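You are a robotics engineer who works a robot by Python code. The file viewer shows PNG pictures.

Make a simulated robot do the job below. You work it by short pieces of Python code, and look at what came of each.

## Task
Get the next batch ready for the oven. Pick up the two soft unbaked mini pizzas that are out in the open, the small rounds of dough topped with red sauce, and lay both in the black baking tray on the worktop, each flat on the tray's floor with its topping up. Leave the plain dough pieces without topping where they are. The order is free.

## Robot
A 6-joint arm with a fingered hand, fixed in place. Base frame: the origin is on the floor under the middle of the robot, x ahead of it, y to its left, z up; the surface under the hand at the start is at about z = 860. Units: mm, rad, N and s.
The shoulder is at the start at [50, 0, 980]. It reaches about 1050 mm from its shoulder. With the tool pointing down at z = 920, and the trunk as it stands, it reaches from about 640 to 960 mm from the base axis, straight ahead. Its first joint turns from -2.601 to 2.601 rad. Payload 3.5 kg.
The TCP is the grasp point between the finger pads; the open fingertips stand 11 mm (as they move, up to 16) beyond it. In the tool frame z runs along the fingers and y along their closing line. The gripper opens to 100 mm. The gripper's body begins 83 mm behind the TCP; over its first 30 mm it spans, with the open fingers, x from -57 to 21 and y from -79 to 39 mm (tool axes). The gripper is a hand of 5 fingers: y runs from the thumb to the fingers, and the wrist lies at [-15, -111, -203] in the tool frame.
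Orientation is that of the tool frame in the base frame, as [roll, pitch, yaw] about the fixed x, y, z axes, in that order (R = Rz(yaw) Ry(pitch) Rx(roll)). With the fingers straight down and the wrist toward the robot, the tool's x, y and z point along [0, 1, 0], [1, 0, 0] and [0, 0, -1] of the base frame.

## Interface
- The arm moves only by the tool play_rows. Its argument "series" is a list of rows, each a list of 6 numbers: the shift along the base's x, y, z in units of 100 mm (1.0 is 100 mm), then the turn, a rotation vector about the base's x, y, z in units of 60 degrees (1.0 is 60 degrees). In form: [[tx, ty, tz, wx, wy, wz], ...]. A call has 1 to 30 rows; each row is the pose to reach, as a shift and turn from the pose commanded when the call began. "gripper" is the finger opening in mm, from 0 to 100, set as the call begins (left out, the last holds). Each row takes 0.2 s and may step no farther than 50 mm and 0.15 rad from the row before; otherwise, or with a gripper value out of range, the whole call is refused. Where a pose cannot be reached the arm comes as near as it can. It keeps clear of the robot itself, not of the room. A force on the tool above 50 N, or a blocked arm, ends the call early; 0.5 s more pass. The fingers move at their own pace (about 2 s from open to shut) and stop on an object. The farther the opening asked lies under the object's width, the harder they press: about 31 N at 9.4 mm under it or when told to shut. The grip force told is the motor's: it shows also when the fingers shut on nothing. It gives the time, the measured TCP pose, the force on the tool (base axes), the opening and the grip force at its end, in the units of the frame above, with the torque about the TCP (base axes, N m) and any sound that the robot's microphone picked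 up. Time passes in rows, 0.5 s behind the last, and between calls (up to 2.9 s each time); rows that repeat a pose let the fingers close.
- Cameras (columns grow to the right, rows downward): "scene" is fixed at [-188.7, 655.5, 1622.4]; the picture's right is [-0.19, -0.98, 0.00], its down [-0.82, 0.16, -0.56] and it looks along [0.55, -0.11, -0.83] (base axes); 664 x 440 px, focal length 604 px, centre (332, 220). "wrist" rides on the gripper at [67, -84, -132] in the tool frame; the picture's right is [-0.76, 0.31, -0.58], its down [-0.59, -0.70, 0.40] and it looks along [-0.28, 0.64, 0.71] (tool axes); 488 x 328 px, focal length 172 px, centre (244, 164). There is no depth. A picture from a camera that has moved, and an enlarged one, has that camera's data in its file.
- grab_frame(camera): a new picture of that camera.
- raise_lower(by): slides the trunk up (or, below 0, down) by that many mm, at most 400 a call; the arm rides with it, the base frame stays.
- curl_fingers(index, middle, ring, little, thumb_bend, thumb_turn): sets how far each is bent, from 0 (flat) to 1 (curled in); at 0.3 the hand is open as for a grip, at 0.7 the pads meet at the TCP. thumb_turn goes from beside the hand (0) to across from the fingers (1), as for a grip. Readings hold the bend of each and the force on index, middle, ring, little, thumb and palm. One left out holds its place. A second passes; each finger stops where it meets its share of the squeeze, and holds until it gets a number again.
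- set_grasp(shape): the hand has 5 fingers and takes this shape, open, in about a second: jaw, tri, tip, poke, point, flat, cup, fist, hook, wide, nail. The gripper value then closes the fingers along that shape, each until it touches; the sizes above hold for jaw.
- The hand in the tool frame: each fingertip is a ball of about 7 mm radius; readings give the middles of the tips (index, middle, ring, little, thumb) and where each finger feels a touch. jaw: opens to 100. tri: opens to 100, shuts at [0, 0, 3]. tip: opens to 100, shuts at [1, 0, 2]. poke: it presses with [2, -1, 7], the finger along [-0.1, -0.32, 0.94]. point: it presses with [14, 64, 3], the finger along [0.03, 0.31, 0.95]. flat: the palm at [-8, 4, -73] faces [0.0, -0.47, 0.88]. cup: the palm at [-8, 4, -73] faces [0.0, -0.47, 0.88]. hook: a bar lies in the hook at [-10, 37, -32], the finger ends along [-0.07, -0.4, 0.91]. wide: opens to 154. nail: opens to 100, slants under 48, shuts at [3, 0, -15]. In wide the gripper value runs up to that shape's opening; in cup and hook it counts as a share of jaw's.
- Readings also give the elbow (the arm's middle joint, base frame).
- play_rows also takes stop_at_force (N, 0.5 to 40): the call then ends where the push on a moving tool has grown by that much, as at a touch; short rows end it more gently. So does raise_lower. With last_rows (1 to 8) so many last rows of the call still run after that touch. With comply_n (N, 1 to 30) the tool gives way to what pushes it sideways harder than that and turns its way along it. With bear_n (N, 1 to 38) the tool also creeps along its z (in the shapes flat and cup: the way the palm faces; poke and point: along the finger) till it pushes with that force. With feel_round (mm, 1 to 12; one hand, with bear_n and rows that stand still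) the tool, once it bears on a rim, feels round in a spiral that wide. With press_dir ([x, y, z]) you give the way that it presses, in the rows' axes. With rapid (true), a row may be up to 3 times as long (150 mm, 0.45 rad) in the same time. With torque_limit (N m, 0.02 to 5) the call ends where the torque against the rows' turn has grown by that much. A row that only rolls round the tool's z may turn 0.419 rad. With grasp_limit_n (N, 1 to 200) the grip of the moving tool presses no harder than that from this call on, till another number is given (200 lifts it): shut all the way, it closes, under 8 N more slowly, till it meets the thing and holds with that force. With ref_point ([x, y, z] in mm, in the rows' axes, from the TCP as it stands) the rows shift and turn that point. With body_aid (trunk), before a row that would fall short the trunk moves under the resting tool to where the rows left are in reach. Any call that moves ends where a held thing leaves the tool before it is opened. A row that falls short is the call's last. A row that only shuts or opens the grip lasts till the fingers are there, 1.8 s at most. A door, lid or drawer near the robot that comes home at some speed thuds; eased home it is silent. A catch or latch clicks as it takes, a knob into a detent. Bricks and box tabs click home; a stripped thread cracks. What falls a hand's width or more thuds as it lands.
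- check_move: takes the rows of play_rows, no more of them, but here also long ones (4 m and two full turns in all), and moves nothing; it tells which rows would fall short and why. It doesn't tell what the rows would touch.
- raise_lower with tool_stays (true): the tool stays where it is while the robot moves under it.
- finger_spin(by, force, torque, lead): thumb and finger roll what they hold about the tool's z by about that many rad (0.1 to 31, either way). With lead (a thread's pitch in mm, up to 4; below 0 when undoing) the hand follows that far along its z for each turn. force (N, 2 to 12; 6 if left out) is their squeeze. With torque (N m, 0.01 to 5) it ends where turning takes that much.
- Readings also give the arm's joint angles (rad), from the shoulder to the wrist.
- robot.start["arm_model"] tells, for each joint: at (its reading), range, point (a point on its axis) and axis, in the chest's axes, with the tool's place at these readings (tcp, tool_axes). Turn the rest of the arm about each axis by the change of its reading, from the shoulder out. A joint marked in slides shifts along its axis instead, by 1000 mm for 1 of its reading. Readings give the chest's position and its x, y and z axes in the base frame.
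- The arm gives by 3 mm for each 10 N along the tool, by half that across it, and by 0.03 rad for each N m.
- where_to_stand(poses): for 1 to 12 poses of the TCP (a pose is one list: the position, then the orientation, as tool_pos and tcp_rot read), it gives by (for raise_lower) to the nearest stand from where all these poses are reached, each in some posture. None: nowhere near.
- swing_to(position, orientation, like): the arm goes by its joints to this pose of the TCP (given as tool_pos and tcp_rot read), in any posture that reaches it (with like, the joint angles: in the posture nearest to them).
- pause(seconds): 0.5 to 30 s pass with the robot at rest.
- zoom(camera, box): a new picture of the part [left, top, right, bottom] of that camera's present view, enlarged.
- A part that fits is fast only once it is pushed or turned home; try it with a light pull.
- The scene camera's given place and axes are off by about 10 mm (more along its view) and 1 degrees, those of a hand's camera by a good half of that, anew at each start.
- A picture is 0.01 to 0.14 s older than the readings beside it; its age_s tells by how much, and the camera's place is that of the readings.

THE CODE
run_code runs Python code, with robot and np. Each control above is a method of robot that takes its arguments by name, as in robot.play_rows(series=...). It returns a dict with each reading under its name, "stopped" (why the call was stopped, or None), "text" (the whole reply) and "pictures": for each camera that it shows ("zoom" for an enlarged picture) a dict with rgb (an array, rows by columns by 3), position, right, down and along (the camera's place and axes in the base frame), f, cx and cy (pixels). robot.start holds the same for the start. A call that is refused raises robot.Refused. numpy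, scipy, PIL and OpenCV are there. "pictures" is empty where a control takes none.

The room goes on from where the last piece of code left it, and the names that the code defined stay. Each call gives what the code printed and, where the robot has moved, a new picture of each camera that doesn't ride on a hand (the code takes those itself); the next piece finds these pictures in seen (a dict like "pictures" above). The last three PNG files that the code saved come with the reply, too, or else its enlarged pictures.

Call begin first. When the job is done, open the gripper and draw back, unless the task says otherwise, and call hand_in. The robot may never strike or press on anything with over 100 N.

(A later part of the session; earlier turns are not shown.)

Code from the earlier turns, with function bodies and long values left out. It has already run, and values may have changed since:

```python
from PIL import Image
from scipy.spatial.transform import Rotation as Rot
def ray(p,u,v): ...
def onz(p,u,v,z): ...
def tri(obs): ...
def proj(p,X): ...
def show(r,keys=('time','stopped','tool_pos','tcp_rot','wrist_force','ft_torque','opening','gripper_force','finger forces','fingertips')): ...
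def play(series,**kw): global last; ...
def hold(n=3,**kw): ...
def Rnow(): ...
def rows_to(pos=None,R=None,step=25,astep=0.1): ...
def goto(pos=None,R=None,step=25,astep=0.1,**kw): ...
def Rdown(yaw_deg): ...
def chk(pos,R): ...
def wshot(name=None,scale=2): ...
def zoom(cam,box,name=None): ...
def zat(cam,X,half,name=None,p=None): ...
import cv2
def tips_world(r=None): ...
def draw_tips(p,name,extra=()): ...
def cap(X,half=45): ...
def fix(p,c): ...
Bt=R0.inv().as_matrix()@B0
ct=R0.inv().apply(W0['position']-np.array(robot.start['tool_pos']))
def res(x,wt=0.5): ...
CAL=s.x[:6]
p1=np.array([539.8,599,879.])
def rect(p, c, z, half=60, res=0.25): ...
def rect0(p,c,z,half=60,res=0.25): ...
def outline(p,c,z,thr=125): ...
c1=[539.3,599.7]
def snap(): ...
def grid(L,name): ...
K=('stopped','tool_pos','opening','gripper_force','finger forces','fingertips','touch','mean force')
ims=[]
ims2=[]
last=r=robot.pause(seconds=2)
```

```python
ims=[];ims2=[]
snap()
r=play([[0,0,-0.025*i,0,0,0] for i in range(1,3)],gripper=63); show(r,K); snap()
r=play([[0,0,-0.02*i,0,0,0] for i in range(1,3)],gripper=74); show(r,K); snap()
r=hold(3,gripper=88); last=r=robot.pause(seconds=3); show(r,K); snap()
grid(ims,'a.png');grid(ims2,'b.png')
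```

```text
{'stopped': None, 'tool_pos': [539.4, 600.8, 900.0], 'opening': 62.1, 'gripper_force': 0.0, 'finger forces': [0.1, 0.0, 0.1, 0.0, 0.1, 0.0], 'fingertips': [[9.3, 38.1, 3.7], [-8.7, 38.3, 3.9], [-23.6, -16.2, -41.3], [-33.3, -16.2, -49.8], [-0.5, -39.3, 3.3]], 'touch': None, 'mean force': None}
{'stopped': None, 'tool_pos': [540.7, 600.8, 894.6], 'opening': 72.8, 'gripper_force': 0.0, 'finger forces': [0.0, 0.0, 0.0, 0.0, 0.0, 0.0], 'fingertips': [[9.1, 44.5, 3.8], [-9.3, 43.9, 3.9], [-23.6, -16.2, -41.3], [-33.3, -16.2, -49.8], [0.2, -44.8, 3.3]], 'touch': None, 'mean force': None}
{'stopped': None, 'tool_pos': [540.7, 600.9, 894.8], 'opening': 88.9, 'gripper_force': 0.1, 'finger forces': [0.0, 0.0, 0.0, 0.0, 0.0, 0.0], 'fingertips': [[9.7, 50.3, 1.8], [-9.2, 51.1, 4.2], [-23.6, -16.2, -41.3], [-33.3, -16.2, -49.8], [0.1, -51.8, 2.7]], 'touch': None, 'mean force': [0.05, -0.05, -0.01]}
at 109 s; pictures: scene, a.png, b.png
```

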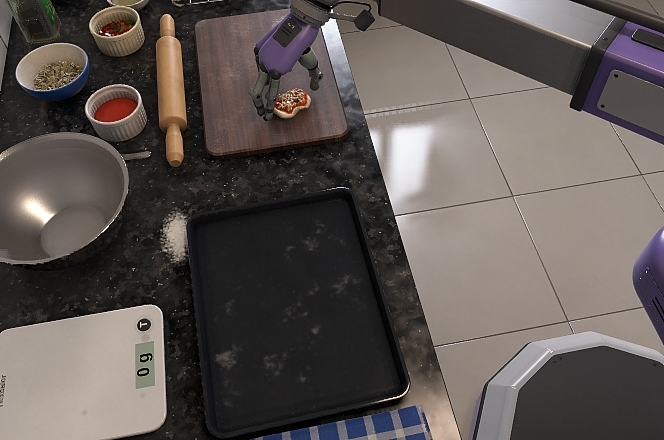

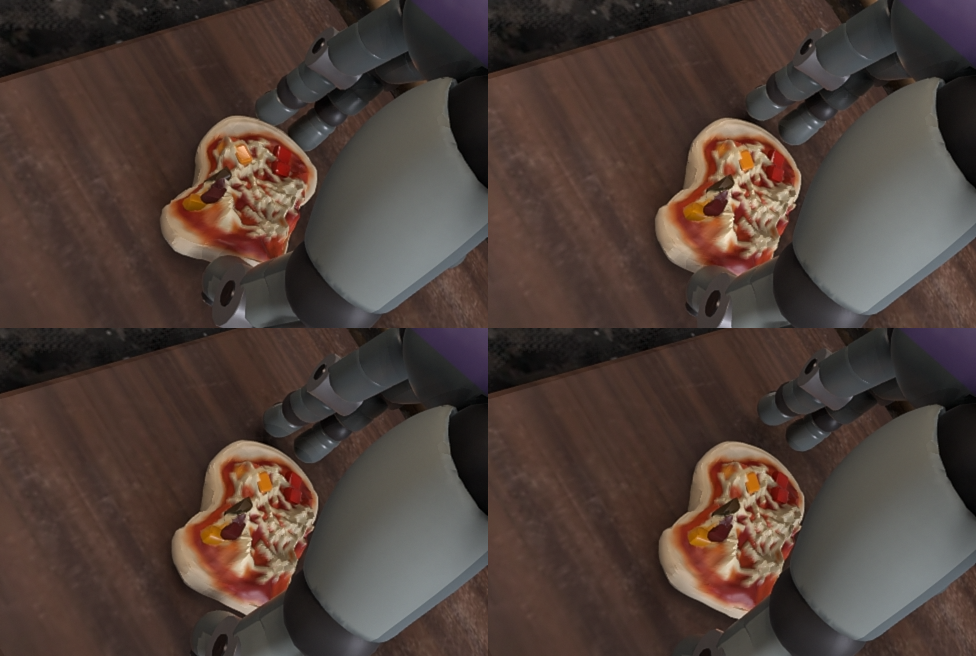

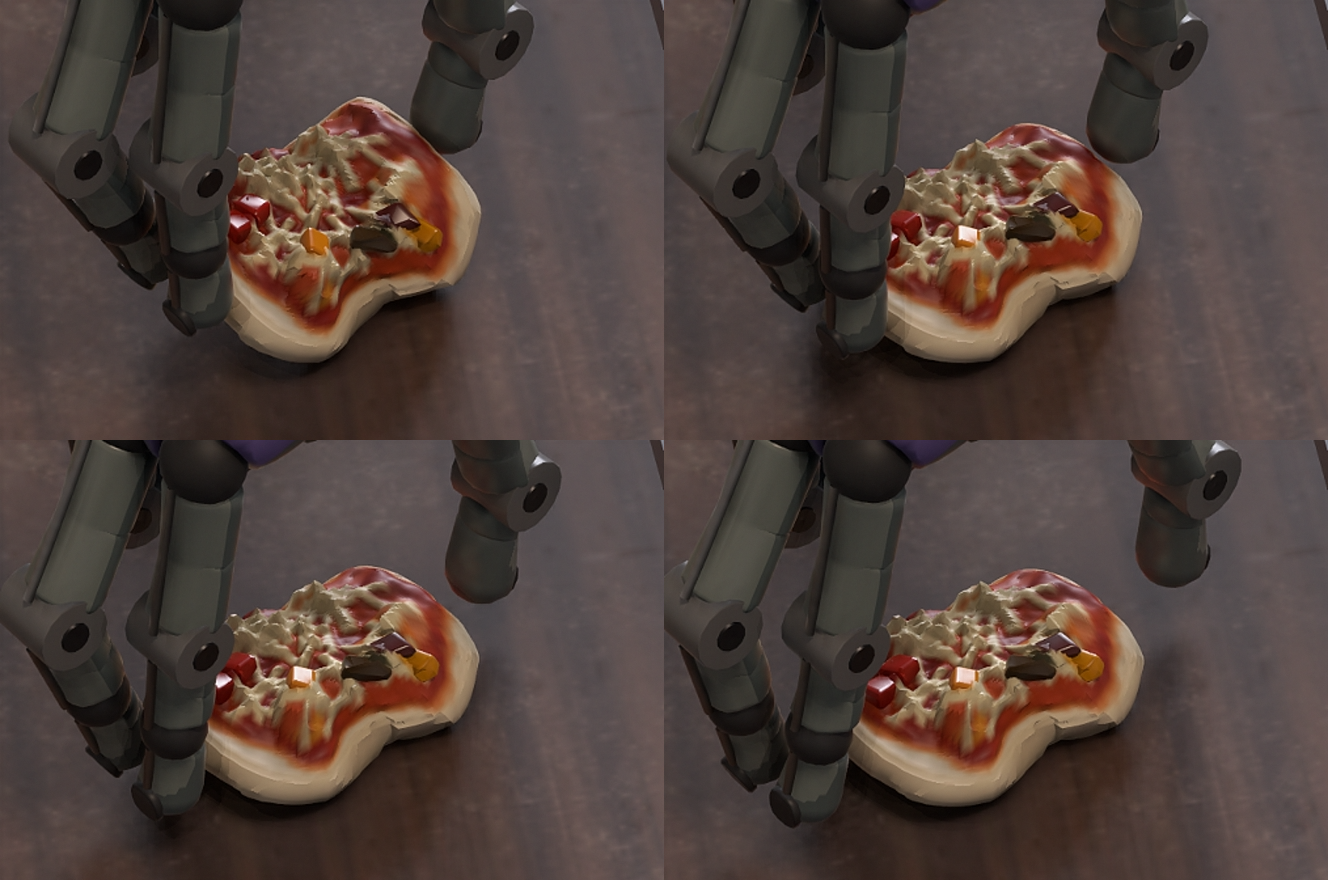

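```python
hold(2,gripper=100)
goto([540,599,960],Rdown(118),step=15); hold(2)
A2=zat('wrist',p1,42)
R=Rdown(30)*Rot.from_euler('x',15,degrees=True)*Rot.from_euler('y',10,degrees=True)
goto([560,580,975],R); hold(2)
A=zat('wrist',p1,45)
B=zoom('scene',[255,80,325,126],'b.png')
o1=outline(A,p1,885,110);o2=outline(A2,p1,885,110)
Image.fromarray(np.hstack([o1[1],o2[1]])).save('r.png')
# low side view
R=Rdown(45)*Rot.from_euler('x',-20,degrees=True)*Rot.from_euler('y',-25,degrees=True)
cam=R.apply(ct); print(cam, R.apply([0,0,1]),R.apply([-15,-111,-203]))
```

```text
centre [541.1 600.1] area 2710 axes [49.1 72.6] long heading 119 {0: 61.0, 15: 53.6, 30: 49.6, 45: 56.9, 60: 62.8, 75: 68.2, 90: 69.5, 105: 68.2, 120: 67.2, 135: 66.8, 150: 68.2, 165: 66.2}
centre [542.  602.4] area 2911 axes [51.2 74.4] long heading 114 {0: 61.2, 15: 54.2, 30: 50.7, 45: 59.4, 60: 66.5, 75: 70.9, 90: 72.0, 105: 71.2, 120: 68.2, 135: 68.1, 150: 68.6, 165: 66.5}
[-161.79179235    4.2320347    56.67773646] [ 0.51802203 -0.07965045 -0.85165074] [-170.83414234  -68.73232088  140.87783317]
at 116 s; pictures: scene, b.png, r.png
```

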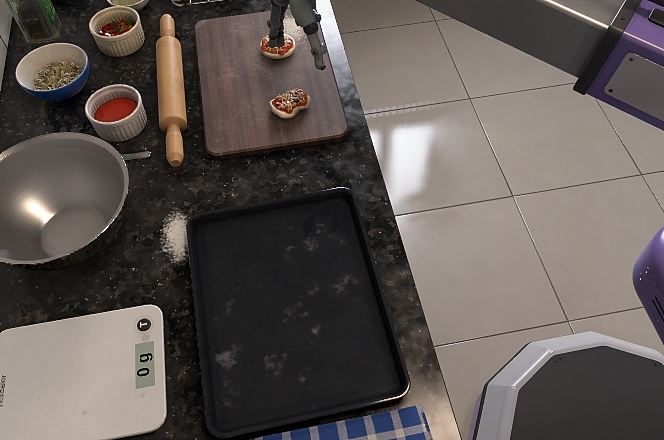

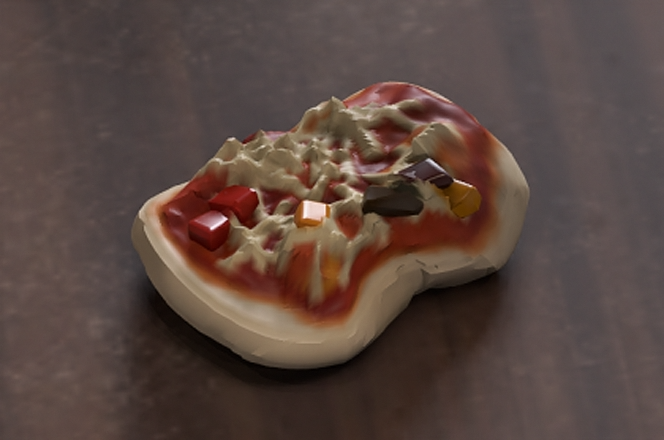

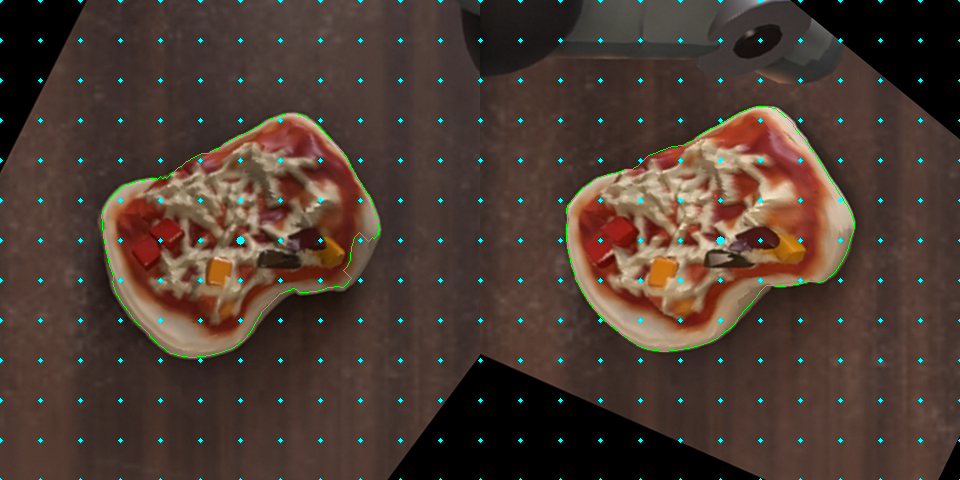

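```python
handpts=np.array([[9,57,4],[-9,57,4],[0,-58,4],[24,67,-40],[24,-68,-40],[-58,40,-60],[-58,-68,-100],[24,-68,-100],[24,40,-100],list(ct+[15,0,0]),list(ct+[10,-15,10]),list(ct+[10,15,10]),[45,-111,-203]],float)
def cam_of(pos,R):
    B=R.as_matrix()@Bt
    return dict(position=np.array(pos)+R.apply(ct),right=B[:,0],down=B[:,1],along=B[:,2],f=172.5,cx=244,cy=164)
cands=[]
for h in (30,45,60,75,90):
  for ry in (-45,-55,-63):
    for rx in (0,-10,10):
      R=Rdown(h)*Rot.from_euler('y',ry,degrees=True)*Rot.from_euler('x',rx,degrees=True)
      zt=905-R.apply(handpts)[:,2].min()
      for cx,cy in ((330,450),(330,500),(380,430),(300,480)):
        off=R.apply(ct); pos=np.array([cx-off[0],cy-off[1],zt])
        c=cam_of(pos,R); uv=proj(c,[541,600,883]); uv2=proj(c,[690,600,883])
        wr=pos+R.apply([-15,-111,-203])
        if 30<uv[0]<205 and 25<uv[1]<290 and np.hypot(*wr[:2])>470:
            cands.append((round(c['position'][2]),h,ry,rx,pos.round(),uv.round(),uv2.round(),wr.round(),R))
cands.sort(key=lambda t:t[0]); print(len(cands))
for c in cands[:14]: print(c[:-1],chk(c[4],c[-1]).split('\n')[0][:110])
```

```text
2
(920, 90, -63, -10, array([464., 607., 927.]), array([196., 228.]), array([194., 268.]), array([ 310.,  462., 1023.])) every row is in reach
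(920, 90, -63, -10, array([434., 587., 927.]), array([201., 226.]), array([198., 262.]), array([ 280.,  442., 1023.])) every row is in reach
at 116 s; pictures: scene
```

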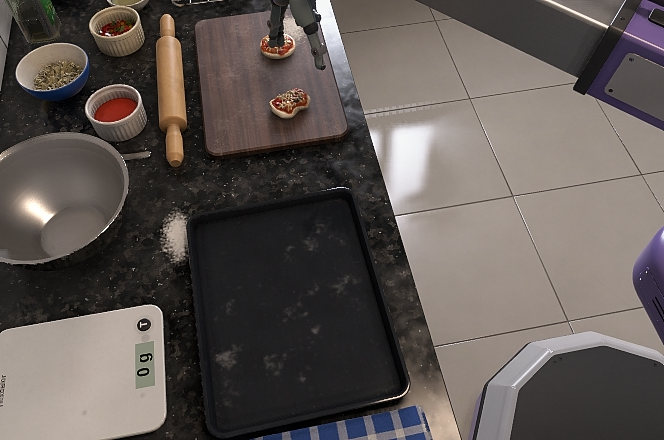

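```python
Rs=cands[0][-1]; ps=np.array([455,610,930.])
print(chk([455,610,1000],Rs).split('\n')[0])
goto([455,610,1000],Rs); show(last)
goto(ps,Rs,step=12,stop_at_force=5); hold(2); show(last); print(last['joint angles'])
def side(p,c,half=50,z0=866,z1=912,res=0.1):
    p=fix(p,CAL); d=np.array(c[:2])-p['position'][:2]; d/=np.linalg.norm(d); e=np.array([d[1],-d[0]])
    s=np.arange(-half,half,res); zs=np.arange(z1,z0,-res)
    P=np.stack([c[0]+e[0]*s[None,:]+0*zs[:,None],c[1]+e[1]*s[None,:]+0*zs[:,None],zs[:,None]+0*s[None,:]],-1)-p['position']
    zz=P@p['along']; u=p['cx']+p['f']*(P@p['right'])/zz; v=p['cy']+p['f']*(P@p['down'])/zz
    im=cv2.remap(p['rgb'],(u-0.5).astype('f4'),(v-0.5).astype('f4'),cv2.INTER_CUBIC)
    for z in range(int(np.ceil(z0/5)*5),int(z1),5):
        j=int((z1-z)/res)
        for i in range(0,im.shape[1],100): cv2.line(im,(i,j),(i+8,j),(0,255,255),1)
        cv2.putText(im,str(z),(10,j),0,0.45,(0,255,255))
    return im
Wf=wshot('w.png')
Sa=zat('wrist',[541,600,884],32); Sb=zat('wrist',[690,600,884],28)
Image.fromarray(np.vstack([side(Sa,[541,600]),side(Sb,[690,600])])).save('s.png')
```

```text
every row is in reach
{'time': 120.2, 'stopped': None, 'tool_pos': [454.9, 608.9, 999.6], 'tcp_rot': [2.97, 1.095, -3.135], 'wrist_force': [0.2, 0.3, 0.4], 'ft_torque': [-0.04, 0.02, -0.01], 'opening': 99.7, 'gripper_force': 0.1, 'finger forces': [0.1, 0.0, 0.1, 0.0, 0.0, 0.0], 'fingertips': [[8.6, 54.8, -0.4], [-8.0, 56.3, 3.7], [-23.6, -16.2, -41.3], [-33.3, -16.2, -49.8], [-0.8, -57.9, 2.8]]}
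{'time': 124.7, 'stopped': None, 'tool_pos': [456.4, 610.0, 930.3], 'tcp_rot': [2.967, 1.101, 3.138], 'wrist_force': [0.3, -0.3, 0.5], 'ft_torque': [-0.01, 0.01, -0.02], 'opening': 99.7, 'gripper_force': 0.2, 'finger forces': [0.1, 0.0, 0.0, 0.0, 0.0, 0.0], 'fingertips': [[8.6, 54.8, -0.4], [-8.0, 56.3, 3.7], [-23.6, -16.2, -41.3], [-33.3, -16.2, -49.8], [-0.8, -57.9, 2.8]]}
[-1.073, 1.381, 0.0, 0.056, -0.981, -0.225, -0.183]
at 125 s; pictures: scene, w.png, s.png
```

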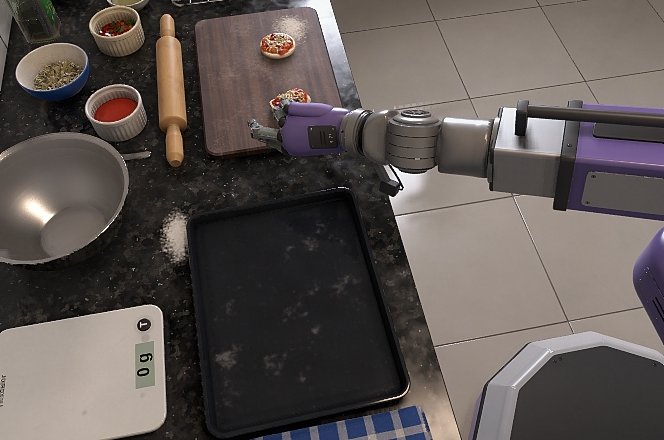

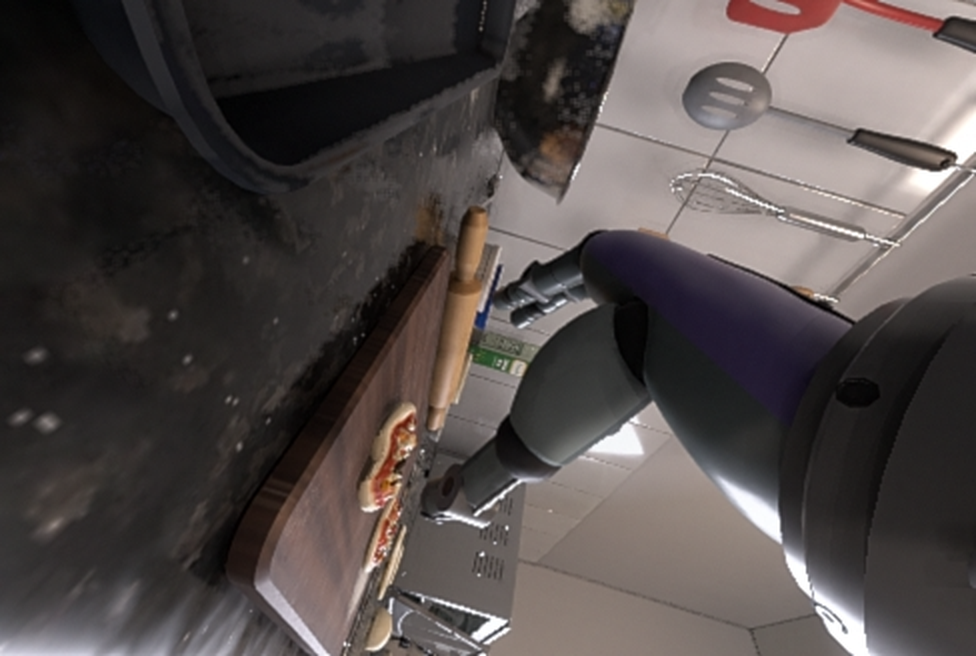

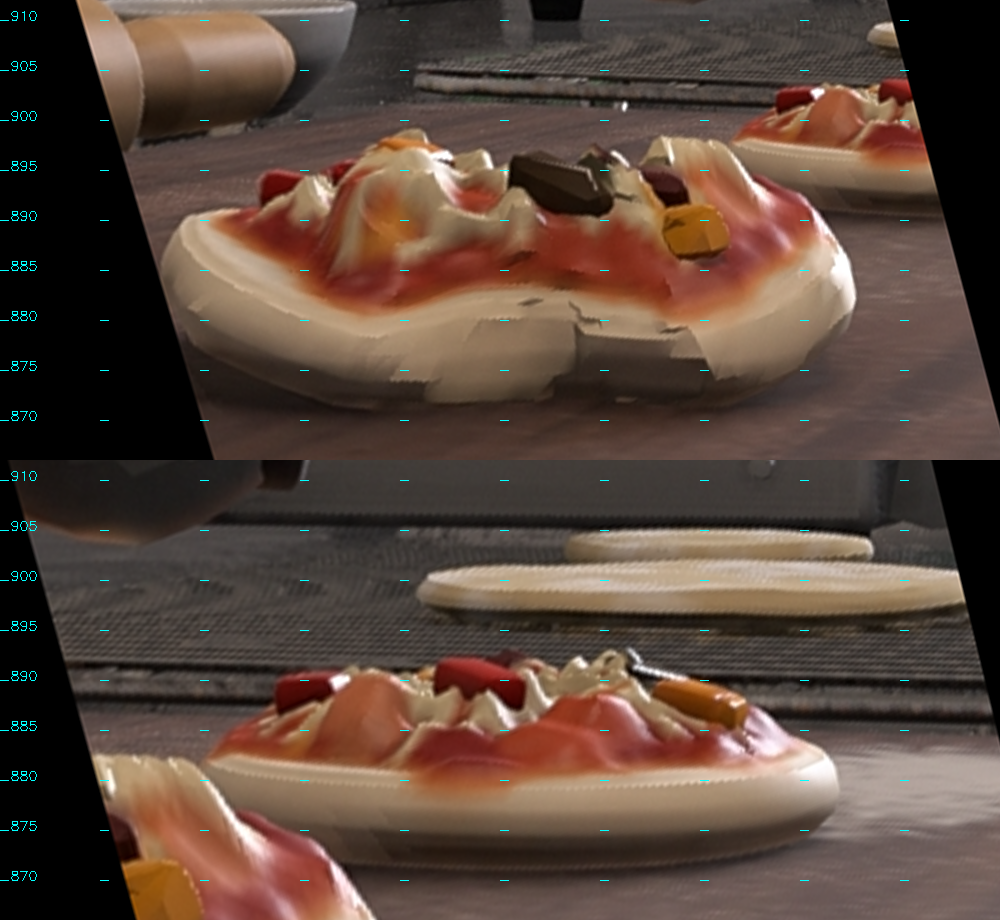

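```python
goto([455,610,1010],Rs,step=20)
Rv=Rdown(85)*Rot.from_euler('y',25,degrees=True)
print(chk([330,620,1020],Rdown(85)).split('\n')[0])
goto([330,620,1020],Rdown(85))
print(chk([250,620,1000],Rv).split('\n')[0])
goto([250,620,1000],Rv); hold(2); show(last)
last=robot.set_grasp(shape='nail')
ims=[]
for g in (80,68,60,54,48,40):
    r=hold(4,gripper=g); show(r,('opening','fingertips','bend'))
    ims.append(zat('scene',np.array(last['tool_pos'])+Rnow().apply([0,0,-20])+[0,-13,0],40)['rgb'])
grid(ims,'a.png')
```

```text
every row is in reach
every row is in reach
{'time': 130.9, 'stopped': None, 'tool_pos': [247.6, 619.2, 999.5], 'tcp_rot': [3.139, -0.435, 3.052], 'wrist_force': [-0.5, -0.2, 0.2], 'ft_torque': [0.0, 0.01, 0.04], 'opening': 99.7, 'gripper_force': 0.1, 'finger forces': [0.1, 0.0, 0.0, 0.0, 0.0, 0.0], 'fingertips': [[8.6, 54.8, -0.4], [-8.0, 56.3, 3.7], [-23.6, -16.2, -41.3], [-33.3, -16.2, -49.8], [-0.8, -57.9, 2.8]]}
{'opening': 75.9, 'fingertips': [[-0.4, 47.0, 2.2], [-9.2, -12.3, -31.5], [-23.6, -16.2, -41.3], [-33.3, -16.2, -49.8], [0.6, -47.5, 2.4]], 'bend': [0.38, 0.91, 0.94, 0.96, 0.37, 0.99]}
{'opening': 69.1, 'fingertips': [[0.1, 41.0, 0.9], [-8.2, -10.8, -31.9], [-23.6, -16.2, -41.3], [-33.3, -16.2, -49.8], [0.6, -42.5, 0.1]], 'bend': [0.45, 0.91, 0.94, 0.96, 0.39, 1.0]}
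{'opening': 59.8, 'fingertips': [[0.7, 36.9, -5.1], [-8.2, -10.8, -31.9], [-23.6, -16.2, -41.3], [-33.3, -16.2, -49.8], [1.1, -37.6, -6.1]], 'bend': [0.5, 0.91, 0.94, 0.96, 0.37, 1.0]}
{'opening': 56.6, 'fingertips': [[-0.1, 32.2, -8.0], [-9.4, -14.2, -38.6], [-23.0, -17.6, -46.0], [-32.7, -16.3, -52.4], [-0.3, -32.6, -7.7]], 'bend': [0.56, 0.95, 0.96, 0.98, 0.37, 1.0]}
{'opening': 48.0, 'fingertips': [[1.5, 31.1, -14.1], [-9.2, -11.3, -33.1], [-23.8, -16.8, -41.4], [-33.1, -15.4, -48.9], [1.5, -30.3, -13.5]], 'bend': [0.58, 0.91, 0.94, 0.96, 0.41, 1.0]}
{'opening': 40.5, 'fingertips': [[1.7, 27.6, -14.0], [-8.1, -11.1, -31.8], [-23.8, -16.8, -41.4], [-33.2, -15.6, -48.9], [2.5, -26.8, -14.0]], 'bend': [0.64, 0.91, 0.94, 0.96, 0.44, 1.0]}
at 142 s; pictures: scene, a.png
```

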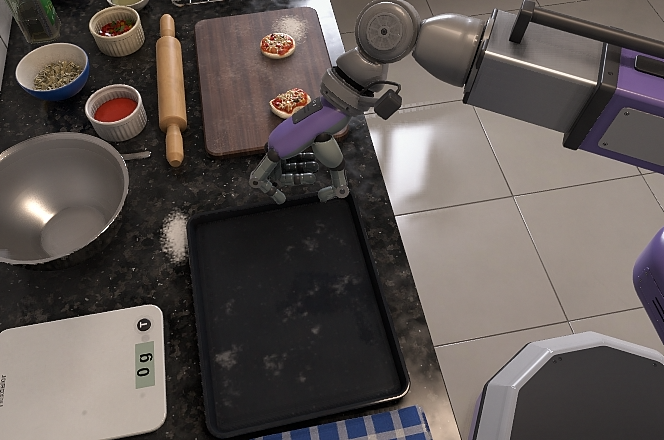

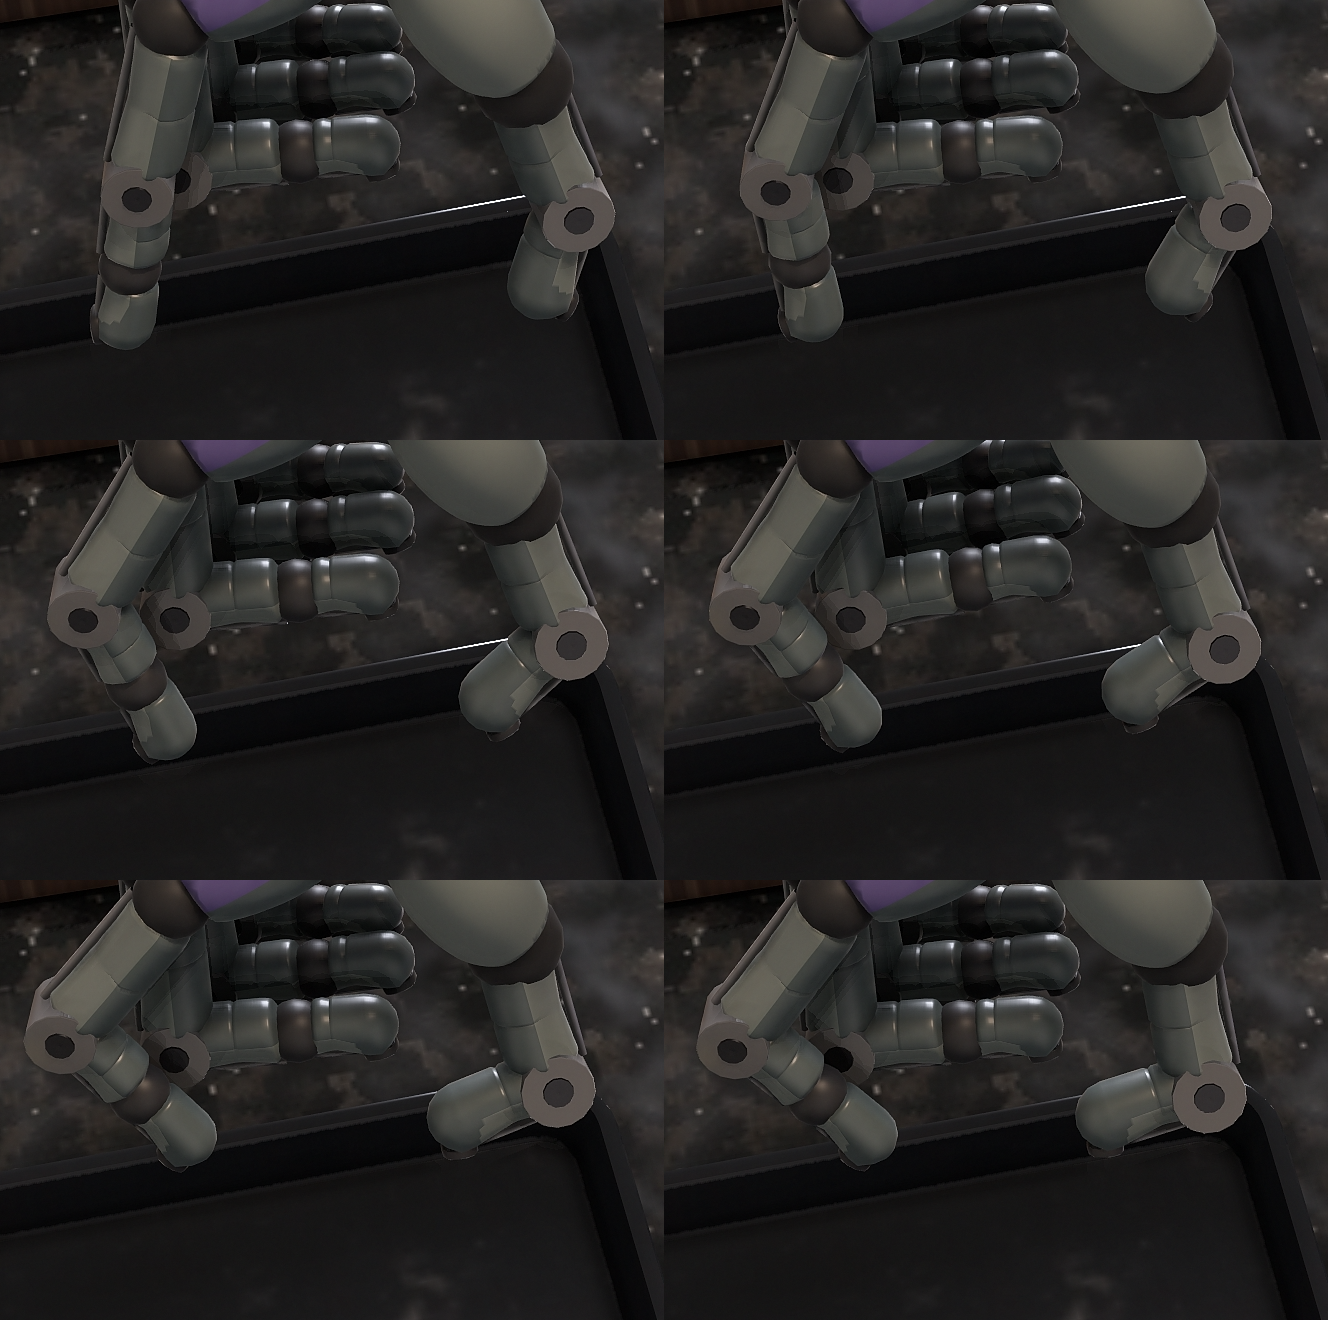

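```python
last=robot.set_grasp(shape='tri')
goto([130,650,980],Rdown(60)); hold(3,gripper=50); show(last)
Wt=wshot('w.png')
im,X,Y=rect0(fix(Wt,CAL),[190,650],880,half=220,res=0.5)
im=np.clip(im.astype(float)*2.2,0,255).astype('u1')
for x in range(0,401,50):
    for y in range(450,851,50):
        cv2.circle(im,(int((650+220-y)/0.5),int((190+220-x)/0.5)),2,(0,255,255),-1)
Image.fromarray(im).save('r.png')
floor={}
for k,xy in dict(a=[130,650],b=[255,650]).items():
    goto(xy+[895],Rdown(60),step=20)
    r=goto(xy+[865],Rdown(60),step=2,stop_at_force=1.5); show(r,K); floor[k]=r['tool_pos'][2]
    goto(xy+[920],Rdown(60),step=15)
print(floor)
```

```text
{'time': 149.7, 'stopped': None, 'tool_pos': [130.8, 652.1, 981.6], 'tcp_rot': [3.141, 0.001, 2.619], 'wrist_force': [0.7, -0.4, 0.1], 'ft_torque': [0.01, 0.01, -0.01], 'opening': 51.1, 'gripper_force': 0.0, 'finger forces': [0.1, 0.0, 0.0, 0.0, 0.0, 0.0], 'fingertips': [[8.7, 33.0, 4.1], [-9.1, 32.5, 3.5], [-24.1, -16.9, -41.3], [-32.9, -15.9, -48.8], [0.0, -33.9, 2.6]]}
{'stopped': "stopped in row 11: the force on the tool changed by as much as was asked; the commanded pose now lies on the row's line, as far along as the tool got", 'tool_pos': [130.6, 649.6, 874.4], 'opening': 50.4, 'gripper_force': 0.1, 'finger forces': [0.0, 0.0, 0.0, 0.0, 0.0, 0.1], 'fingertips': [[9.2, 33.0, 3.8], [-9.1, 32.5, 3.5], [-24.1, -16.9, -41.3], [-32.9, -15.9, -48.8], [0.0, -33.9, 2.6]], 'touch': None, 'mean force': None}
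{'stopped': "stopped in row 12: the force on the tool changed by as much as was asked; the commanded pose now lies on the row's line, as far along as the tool got", 'tool_pos': [254.7, 651.1, 874.4], 'opening': 50.4, 'gripper_force': 0.1, 'finger forces': [0.1, 0.1, 0.0, 0.1, 0.5, 0.0], 'fingertips': [[9.2, 33.0, 3.8], [-9.1, 32.5, 3.5], [-24.1, -16.9, -41.3], [-32.9, -15.9, -48.8], [0.0, -33.9, 2.6]], 'touch': [None, None, None, None, [3.9, -35.5, 11.9]], 'mean force': None}
{'a': 874.4, 'b': 874.4}
at 161 s; pictures: scene, w.png, r.png
```

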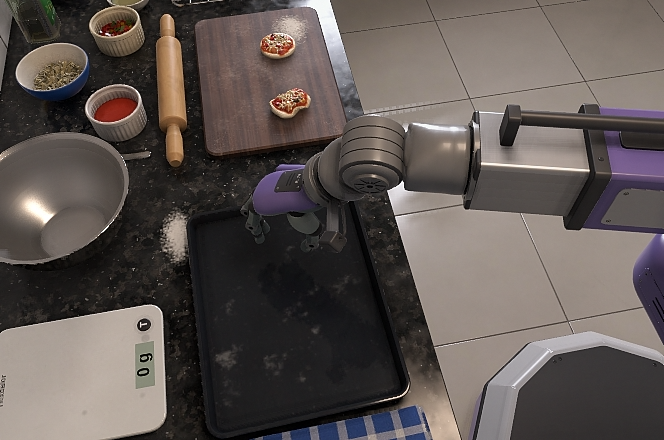

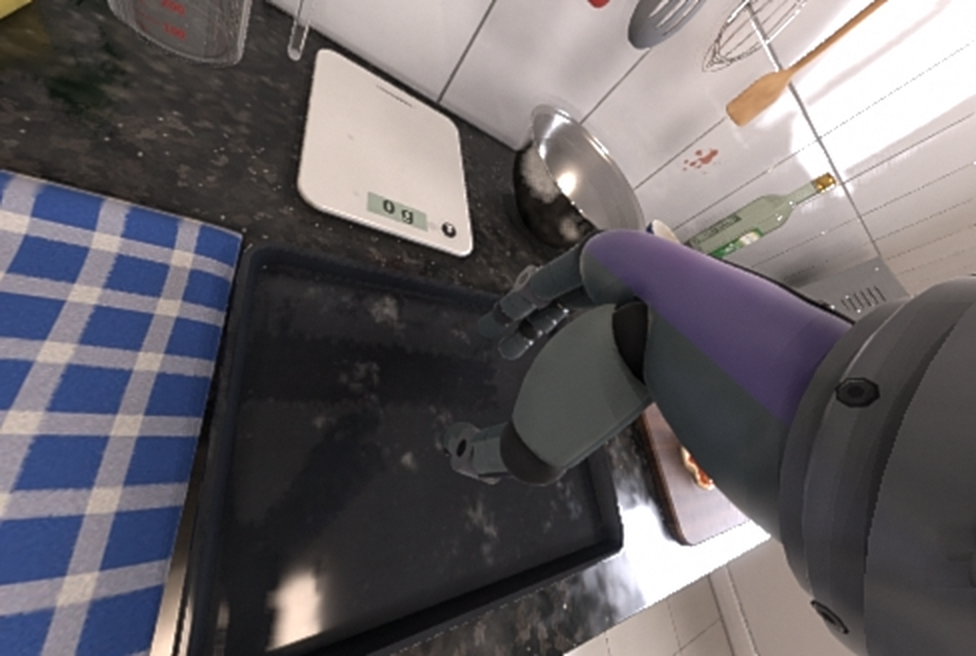

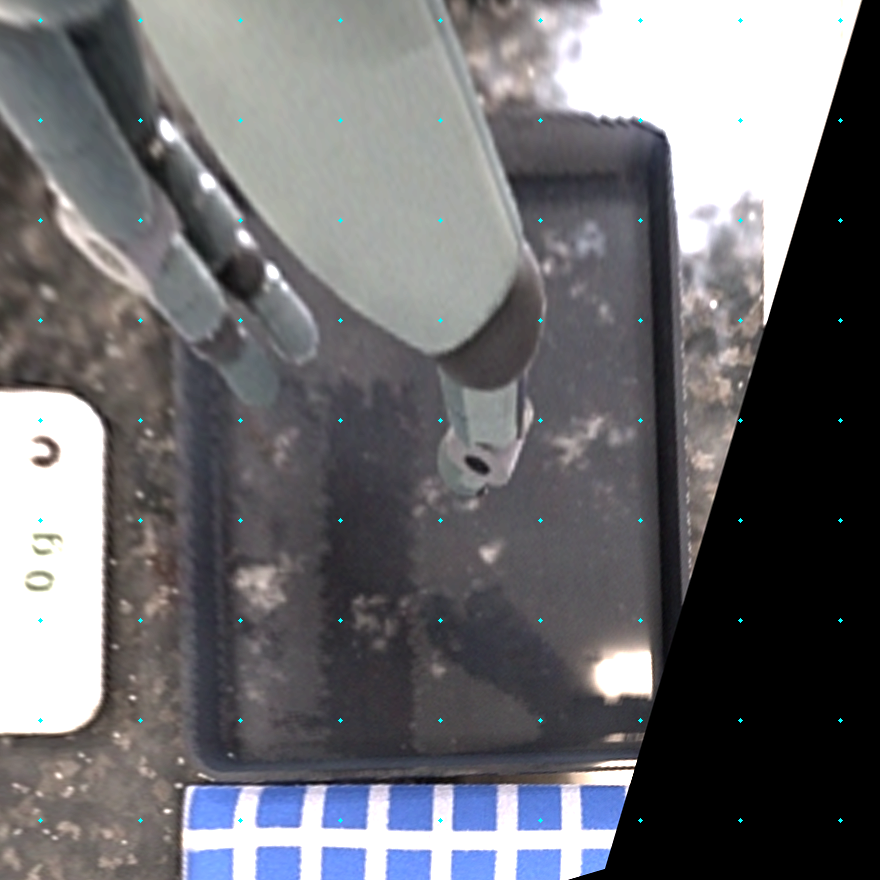

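```python
goto([400,630,945],Rdown(45),step=30)
goto([542,598.5,935],Rdown(31),step=25); hold(3,gripper=60)
goto([542,598.5,910],Rdown(31),step=12); hold(2); show(last,K)
ims=[];ims2=[]
snap()
r=goto([542,598.5,884],Rdown(31),step=2,stop_at_force=1.5); show(r,K)
r=play([[0,0,0.012,0,0,0]]*3); show(r,K); snap()
for g in (46,40):
    r=hold(4,gripper=g); show(r,K); snap()
grid(ims,'a.png');grid(ims2,'b.png')
```

```text
{'stopped': None, 'tool_pos': [541.8, 597.1, 910.6], 'opening': 59.9, 'gripper_force': 0.1, 'finger forces': [0.0, 0.0, 0.0, 0.1, 0.0, 0.0], 'fingertips': [[8.3, 36.1, 3.5], [-9.5, 37.0, 3.8], [-24.1, -16.9, -41.3], [-32.9, -15.9, -48.8], [0.2, -37.7, 3.7]], 'touch': None, 'mean force': [-0.18, 0.33, -0.08]}
{'stopped': "stopped in row 14: the force on the tool changed by as much as was asked; the commanded pose now lies on the row's line, as far along as the tool got", 'tool_pos': [541.4, 598.5, 887.8], 'opening': 59.9, 'gripper_force': 0.1, 'finger forces': [0.1, 0.0, 0.1, 0.0, 0.6, 0.0], 'fingertips': [[8.3, 36.1, 3.5], [-9.5, 37.0, 3.8], [-24.1, -16.9, -41.3], [-32.9, -15.9, -48.8], [0.2, -37.7, 3.7]], 'touch': [None, None, None, None, [4.2, -39.9, 11.8]], 'mean force': None}
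{'stopped': None, 'tool_pos': [541.9, 601.6, 887.4], 'opening': 59.9, 'gripper_force': 0.0, 'finger forces': [0.0, 0.1, 0.0, 0.0, 0.0, 0.0], 'fingertips': [[8.3, 36.1, 3.5], [-9.5, 37.0, 3.8], [-24.1, -16.9, -41.3], [-32.9, -15.9, -48.8], [0.2, -37.7, 3.7]], 'touch': None, 'mean force': [-0.05, -0.01, -0.06]}
{'stopped': None, 'tool_pos': [541.9, 601.6, 887.4], 'opening': 45.1, 'gripper_force': 0.1, 'finger forces': [0.0, 0.1, 0.0, 0.0, 0.1, 0.1], 'fingertips': [[9.2, 29.8, 4.0], [-9.1, 30.4, 3.8], [-23.8, -17.7, -40.2], [-33.8, -15.0, -48.3], [-0.3, -30.5, 3.4]], 'touch': None, 'mean force': [-0.09, -0.1, -0.29]}
{'stopped': None, 'tool_pos': [541.9, 601.6, 887.4], 'opening': 40.2, 'gripper_force': 0.2, 'finger forces': [0.0, 0.1, 0.0, 0.1, 0.0, 0.1], 'fingertips': [[9.5, 26.7, 4.1], [-8.5, 26.9, 4.5], [-24.3, -17.4, -41.4], [-32.9, -15.6, -48.5], [0.7, -28.0, 2.6]], 'touch': None, 'mean force': [0.08, -0.06, -0.24]}
at 174 s; pictures: scene, a.png, b.png
```

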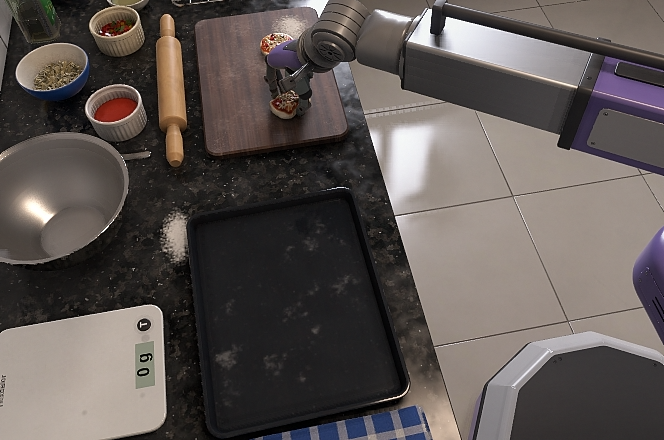

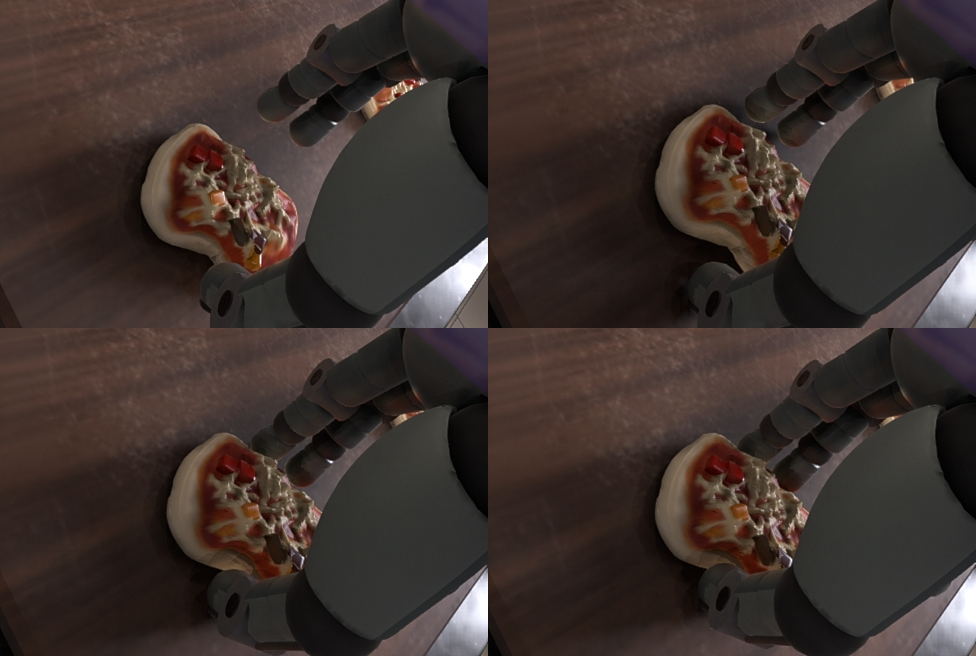

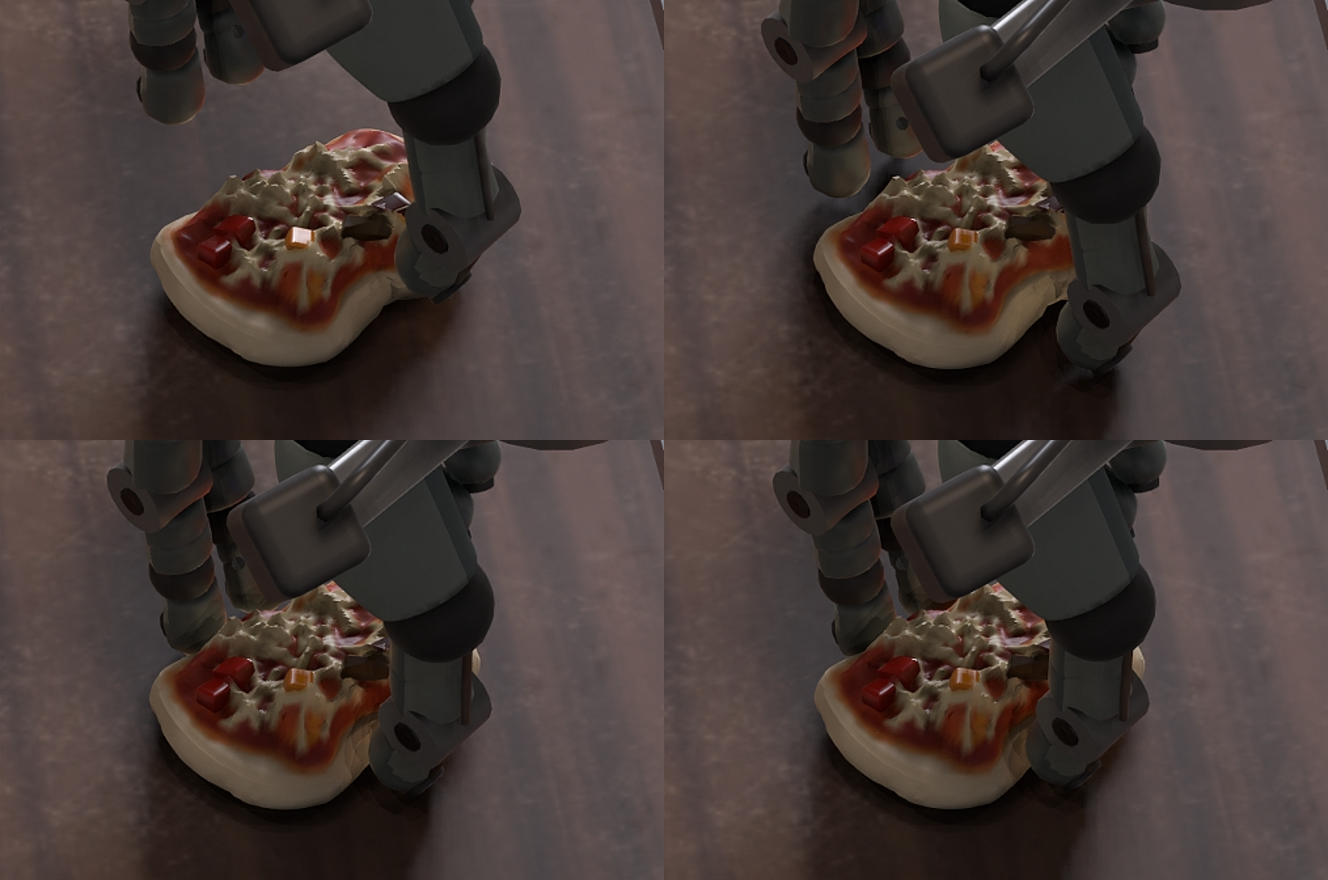

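```python
ims=[];ims2=[]
for g in (36,32):
    r=hold(4,gripper=g); show(r,K); snap()
grid(ims,'a.png');grid(ims2,'b.png')
```

```text
{'stopped': None, 'tool_pos': [542.0, 601.7, 887.5], 'opening': 33.5, 'gripper_force': 0.4, 'finger forces': [0.1, 0.0, 0.0, 0.1, 0.0, 0.0], 'fingertips': [[8.8, 22.8, 3.6], [-8.8, 24.1, 4.3], [-22.9, -18.2, -45.0], [-32.7, -17.5, -53.9], [0.2, -25.2, 2.8]], 'touch': None, 'mean force': [0.46, 0.01, 0.13]}
{'stopped': None, 'tool_pos': [541.9, 601.7, 887.6], 'opening': 29.1, 'gripper_force': 1.1, 'finger forces': [0.0, 0.0, 0.1, 0.0, 0.1, 0.0], 'fingertips': [[9.0, 21.1, 4.5], [-7.9, 21.7, 4.7], [-23.3, -18.7, -43.7], [-33.0, -16.0, -51.9], [0.1, -22.8, 3.2]], 'touch': None, 'mean force': [-0.13, 0.21, 0.52]}
at 176 s; pictures: scene, a.png, b.png
```

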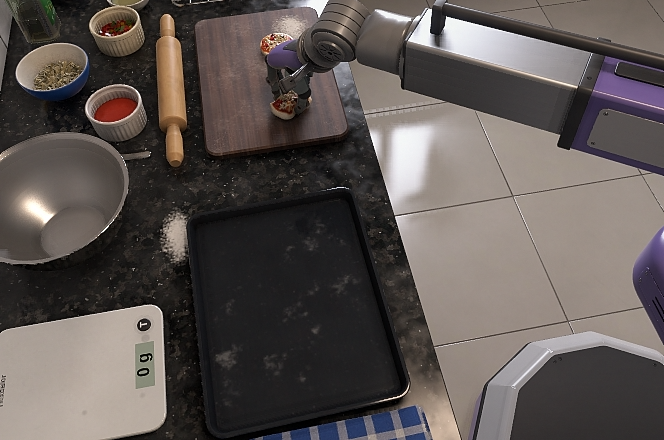

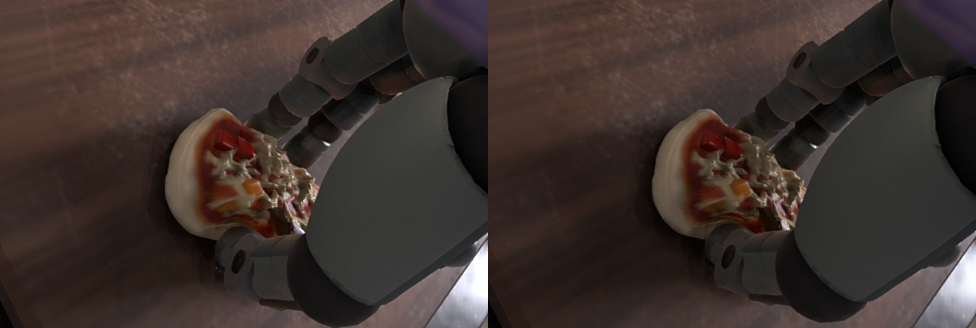

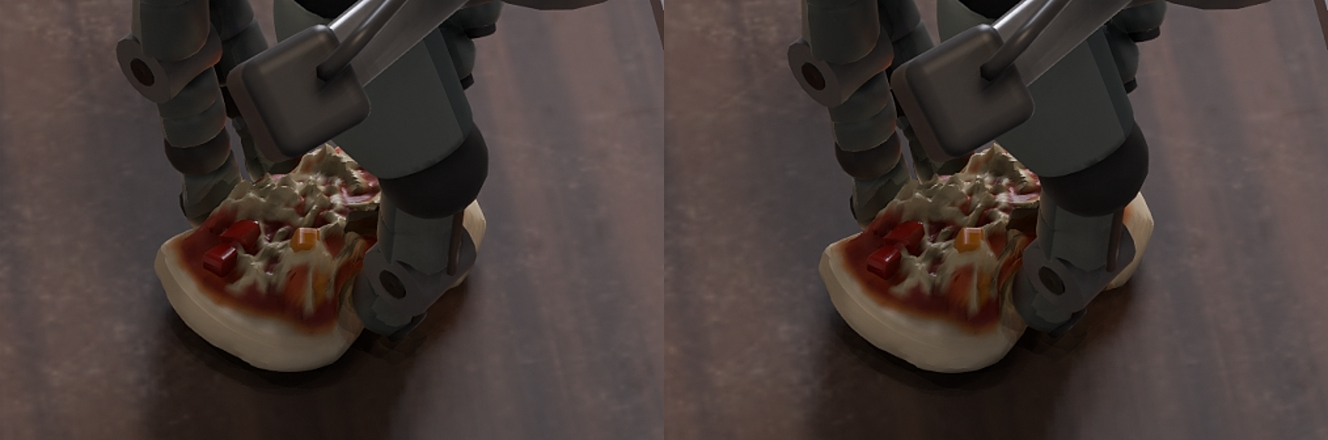

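```python
ims=[];ims2=[]
r=play([[0,0,z/100,0,0,0] for z in (2,6,11,16,20,20)]); show(r,K); snap()
r=hold(4); show(r,K); snap()
grid(ims,'a.png');grid(ims2,'b.png')
```

```text
{'stopped': None, 'tool_pos': [540.8, 600.6, 909.3], 'opening': 29.0, 'gripper_force': 0.9, 'finger forces': [0.0, 0.1, 0.0, 0.0, 0.0, 0.0], 'fingertips': [[9.0, 21.1, 4.5], [-7.9, 21.7, 4.7], [-23.2, -17.1, -42.9], [-32.8, -16.3, -51.4], [0.1, -22.8, 3.2]], 'touch': None, 'mean force': None}
{'stopped': None, 'tool_pos': [540.9, 600.7, 909.3], 'opening': 29.0, 'gripper_force': 0.1, 'finger forces': [0.0, 0.1, 0.1, 0.0, 0.0, 0.1], 'fingertips': [[9.0, 21.1, 4.5], [-7.9, 21.7, 4.7], [-23.2, -17.1, -42.9], [-32.8, -16.3, -51.4], [0.1, -22.8, 3.2]], 'touch': None, 'mean force': [0.09, -0.1, -0.26]}
at 179 s; pictures: scene, a.png, b.png
```

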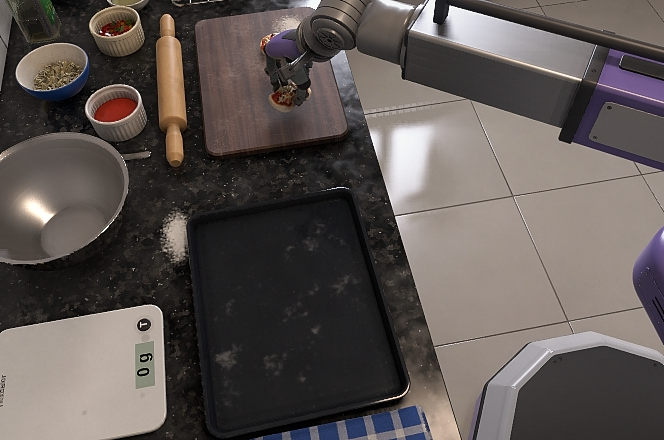

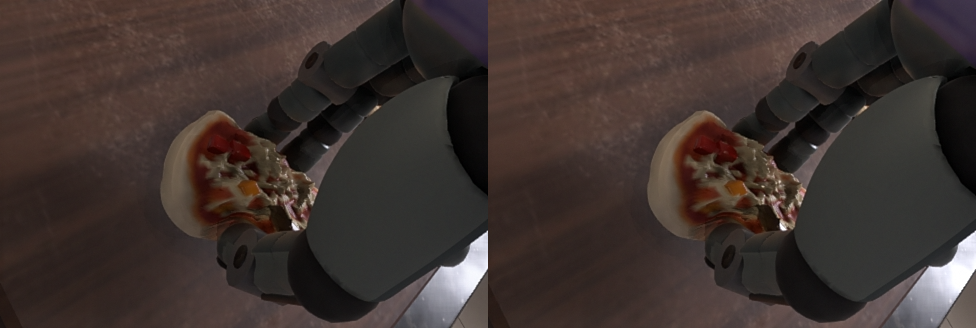

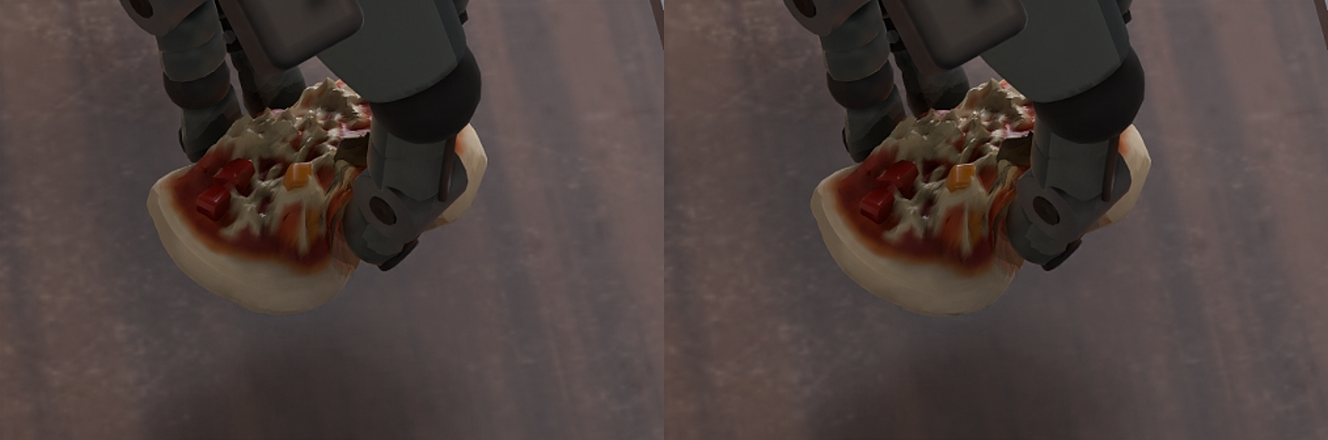

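```python
def path_rows(wps,R,n,rot_span=(0,1)):
    p0=np.array(last['tool_pos']); P=np.vstack([p0,np.array(wps,float)])
    s=np.r_[0,np.cumsum(np.linalg.norm(np.diff(P,axis=0),axis=1))]
    rv=(R*Rnow().inv()).as_rotvec(); rows=[]
    for i in range(1,n+1):
        t=i/n; f=0.5-0.5*np.cos(np.pi*t)
        q=np.array([np.interp(f*s[-1],s,P[:,k]) for k in range(3)])
        rows.append(list((q-p0)/100)+list(rv*f/(np.pi/3)))
    return rows
rows=path_rows([[530,602,920],[300,640,922],[150,655,915],[130,655,900]],Rdown(60),22)
t=robot.check_move(series=[list(map(float,x)) for x in rows])['text']; print(t.split('\n')[0])
assert 'every row' in t
r=play(rows); show(r,K)
r=hold(2); show(r,K)
def snap_at(X,hs=28):
    ims.append(zoom('wrist',[150,125,320,239])['rgb']); ims2.append(zat('scene',np.array(X)+[0,-13,0],hs)['rgb'])
ims=[];ims2=[]
snap_at([130,655,875],34)
grid(ims,'a.png');grid(ims2,'b.png')
```

```text
every row is in reach
{'stopped': None, 'tool_pos': [130.2, 653.8, 899.9], 'opening': 29.0, 'gripper_force': 0.8, 'finger forces': [0.1, 0.0, 0.0, 0.0, 0.0, 0.0], 'fingertips': [[9.0, 21.1, 4.5], [-7.9, 21.7, 4.7], [-23.2, -17.1, -42.9], [-32.8, -16.3, -51.4], [0.1, -22.8, 3.2]], 'touch': None, 'mean force': None}
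{'stopped': None, 'tool_pos': [130.3, 653.8, 900.0], 'opening': 29.0, 'gripper_force': 0.3, 'finger forces': [0.1, 0.0, 0.0, 0.0, 0.0, 0.1], 'fingertips': [[9.0, 21.1, 4.5], [-7.9, 21.7, 4.7], [-23.2, -17.1, -42.9], [-32.8, -16.3, -51.4], [0.1, -22.8, 3.2]], 'touch': None, 'mean force': [0.18, -0.07, -0.27]}
at 184 s; pictures: scene, a.png, b.png
```

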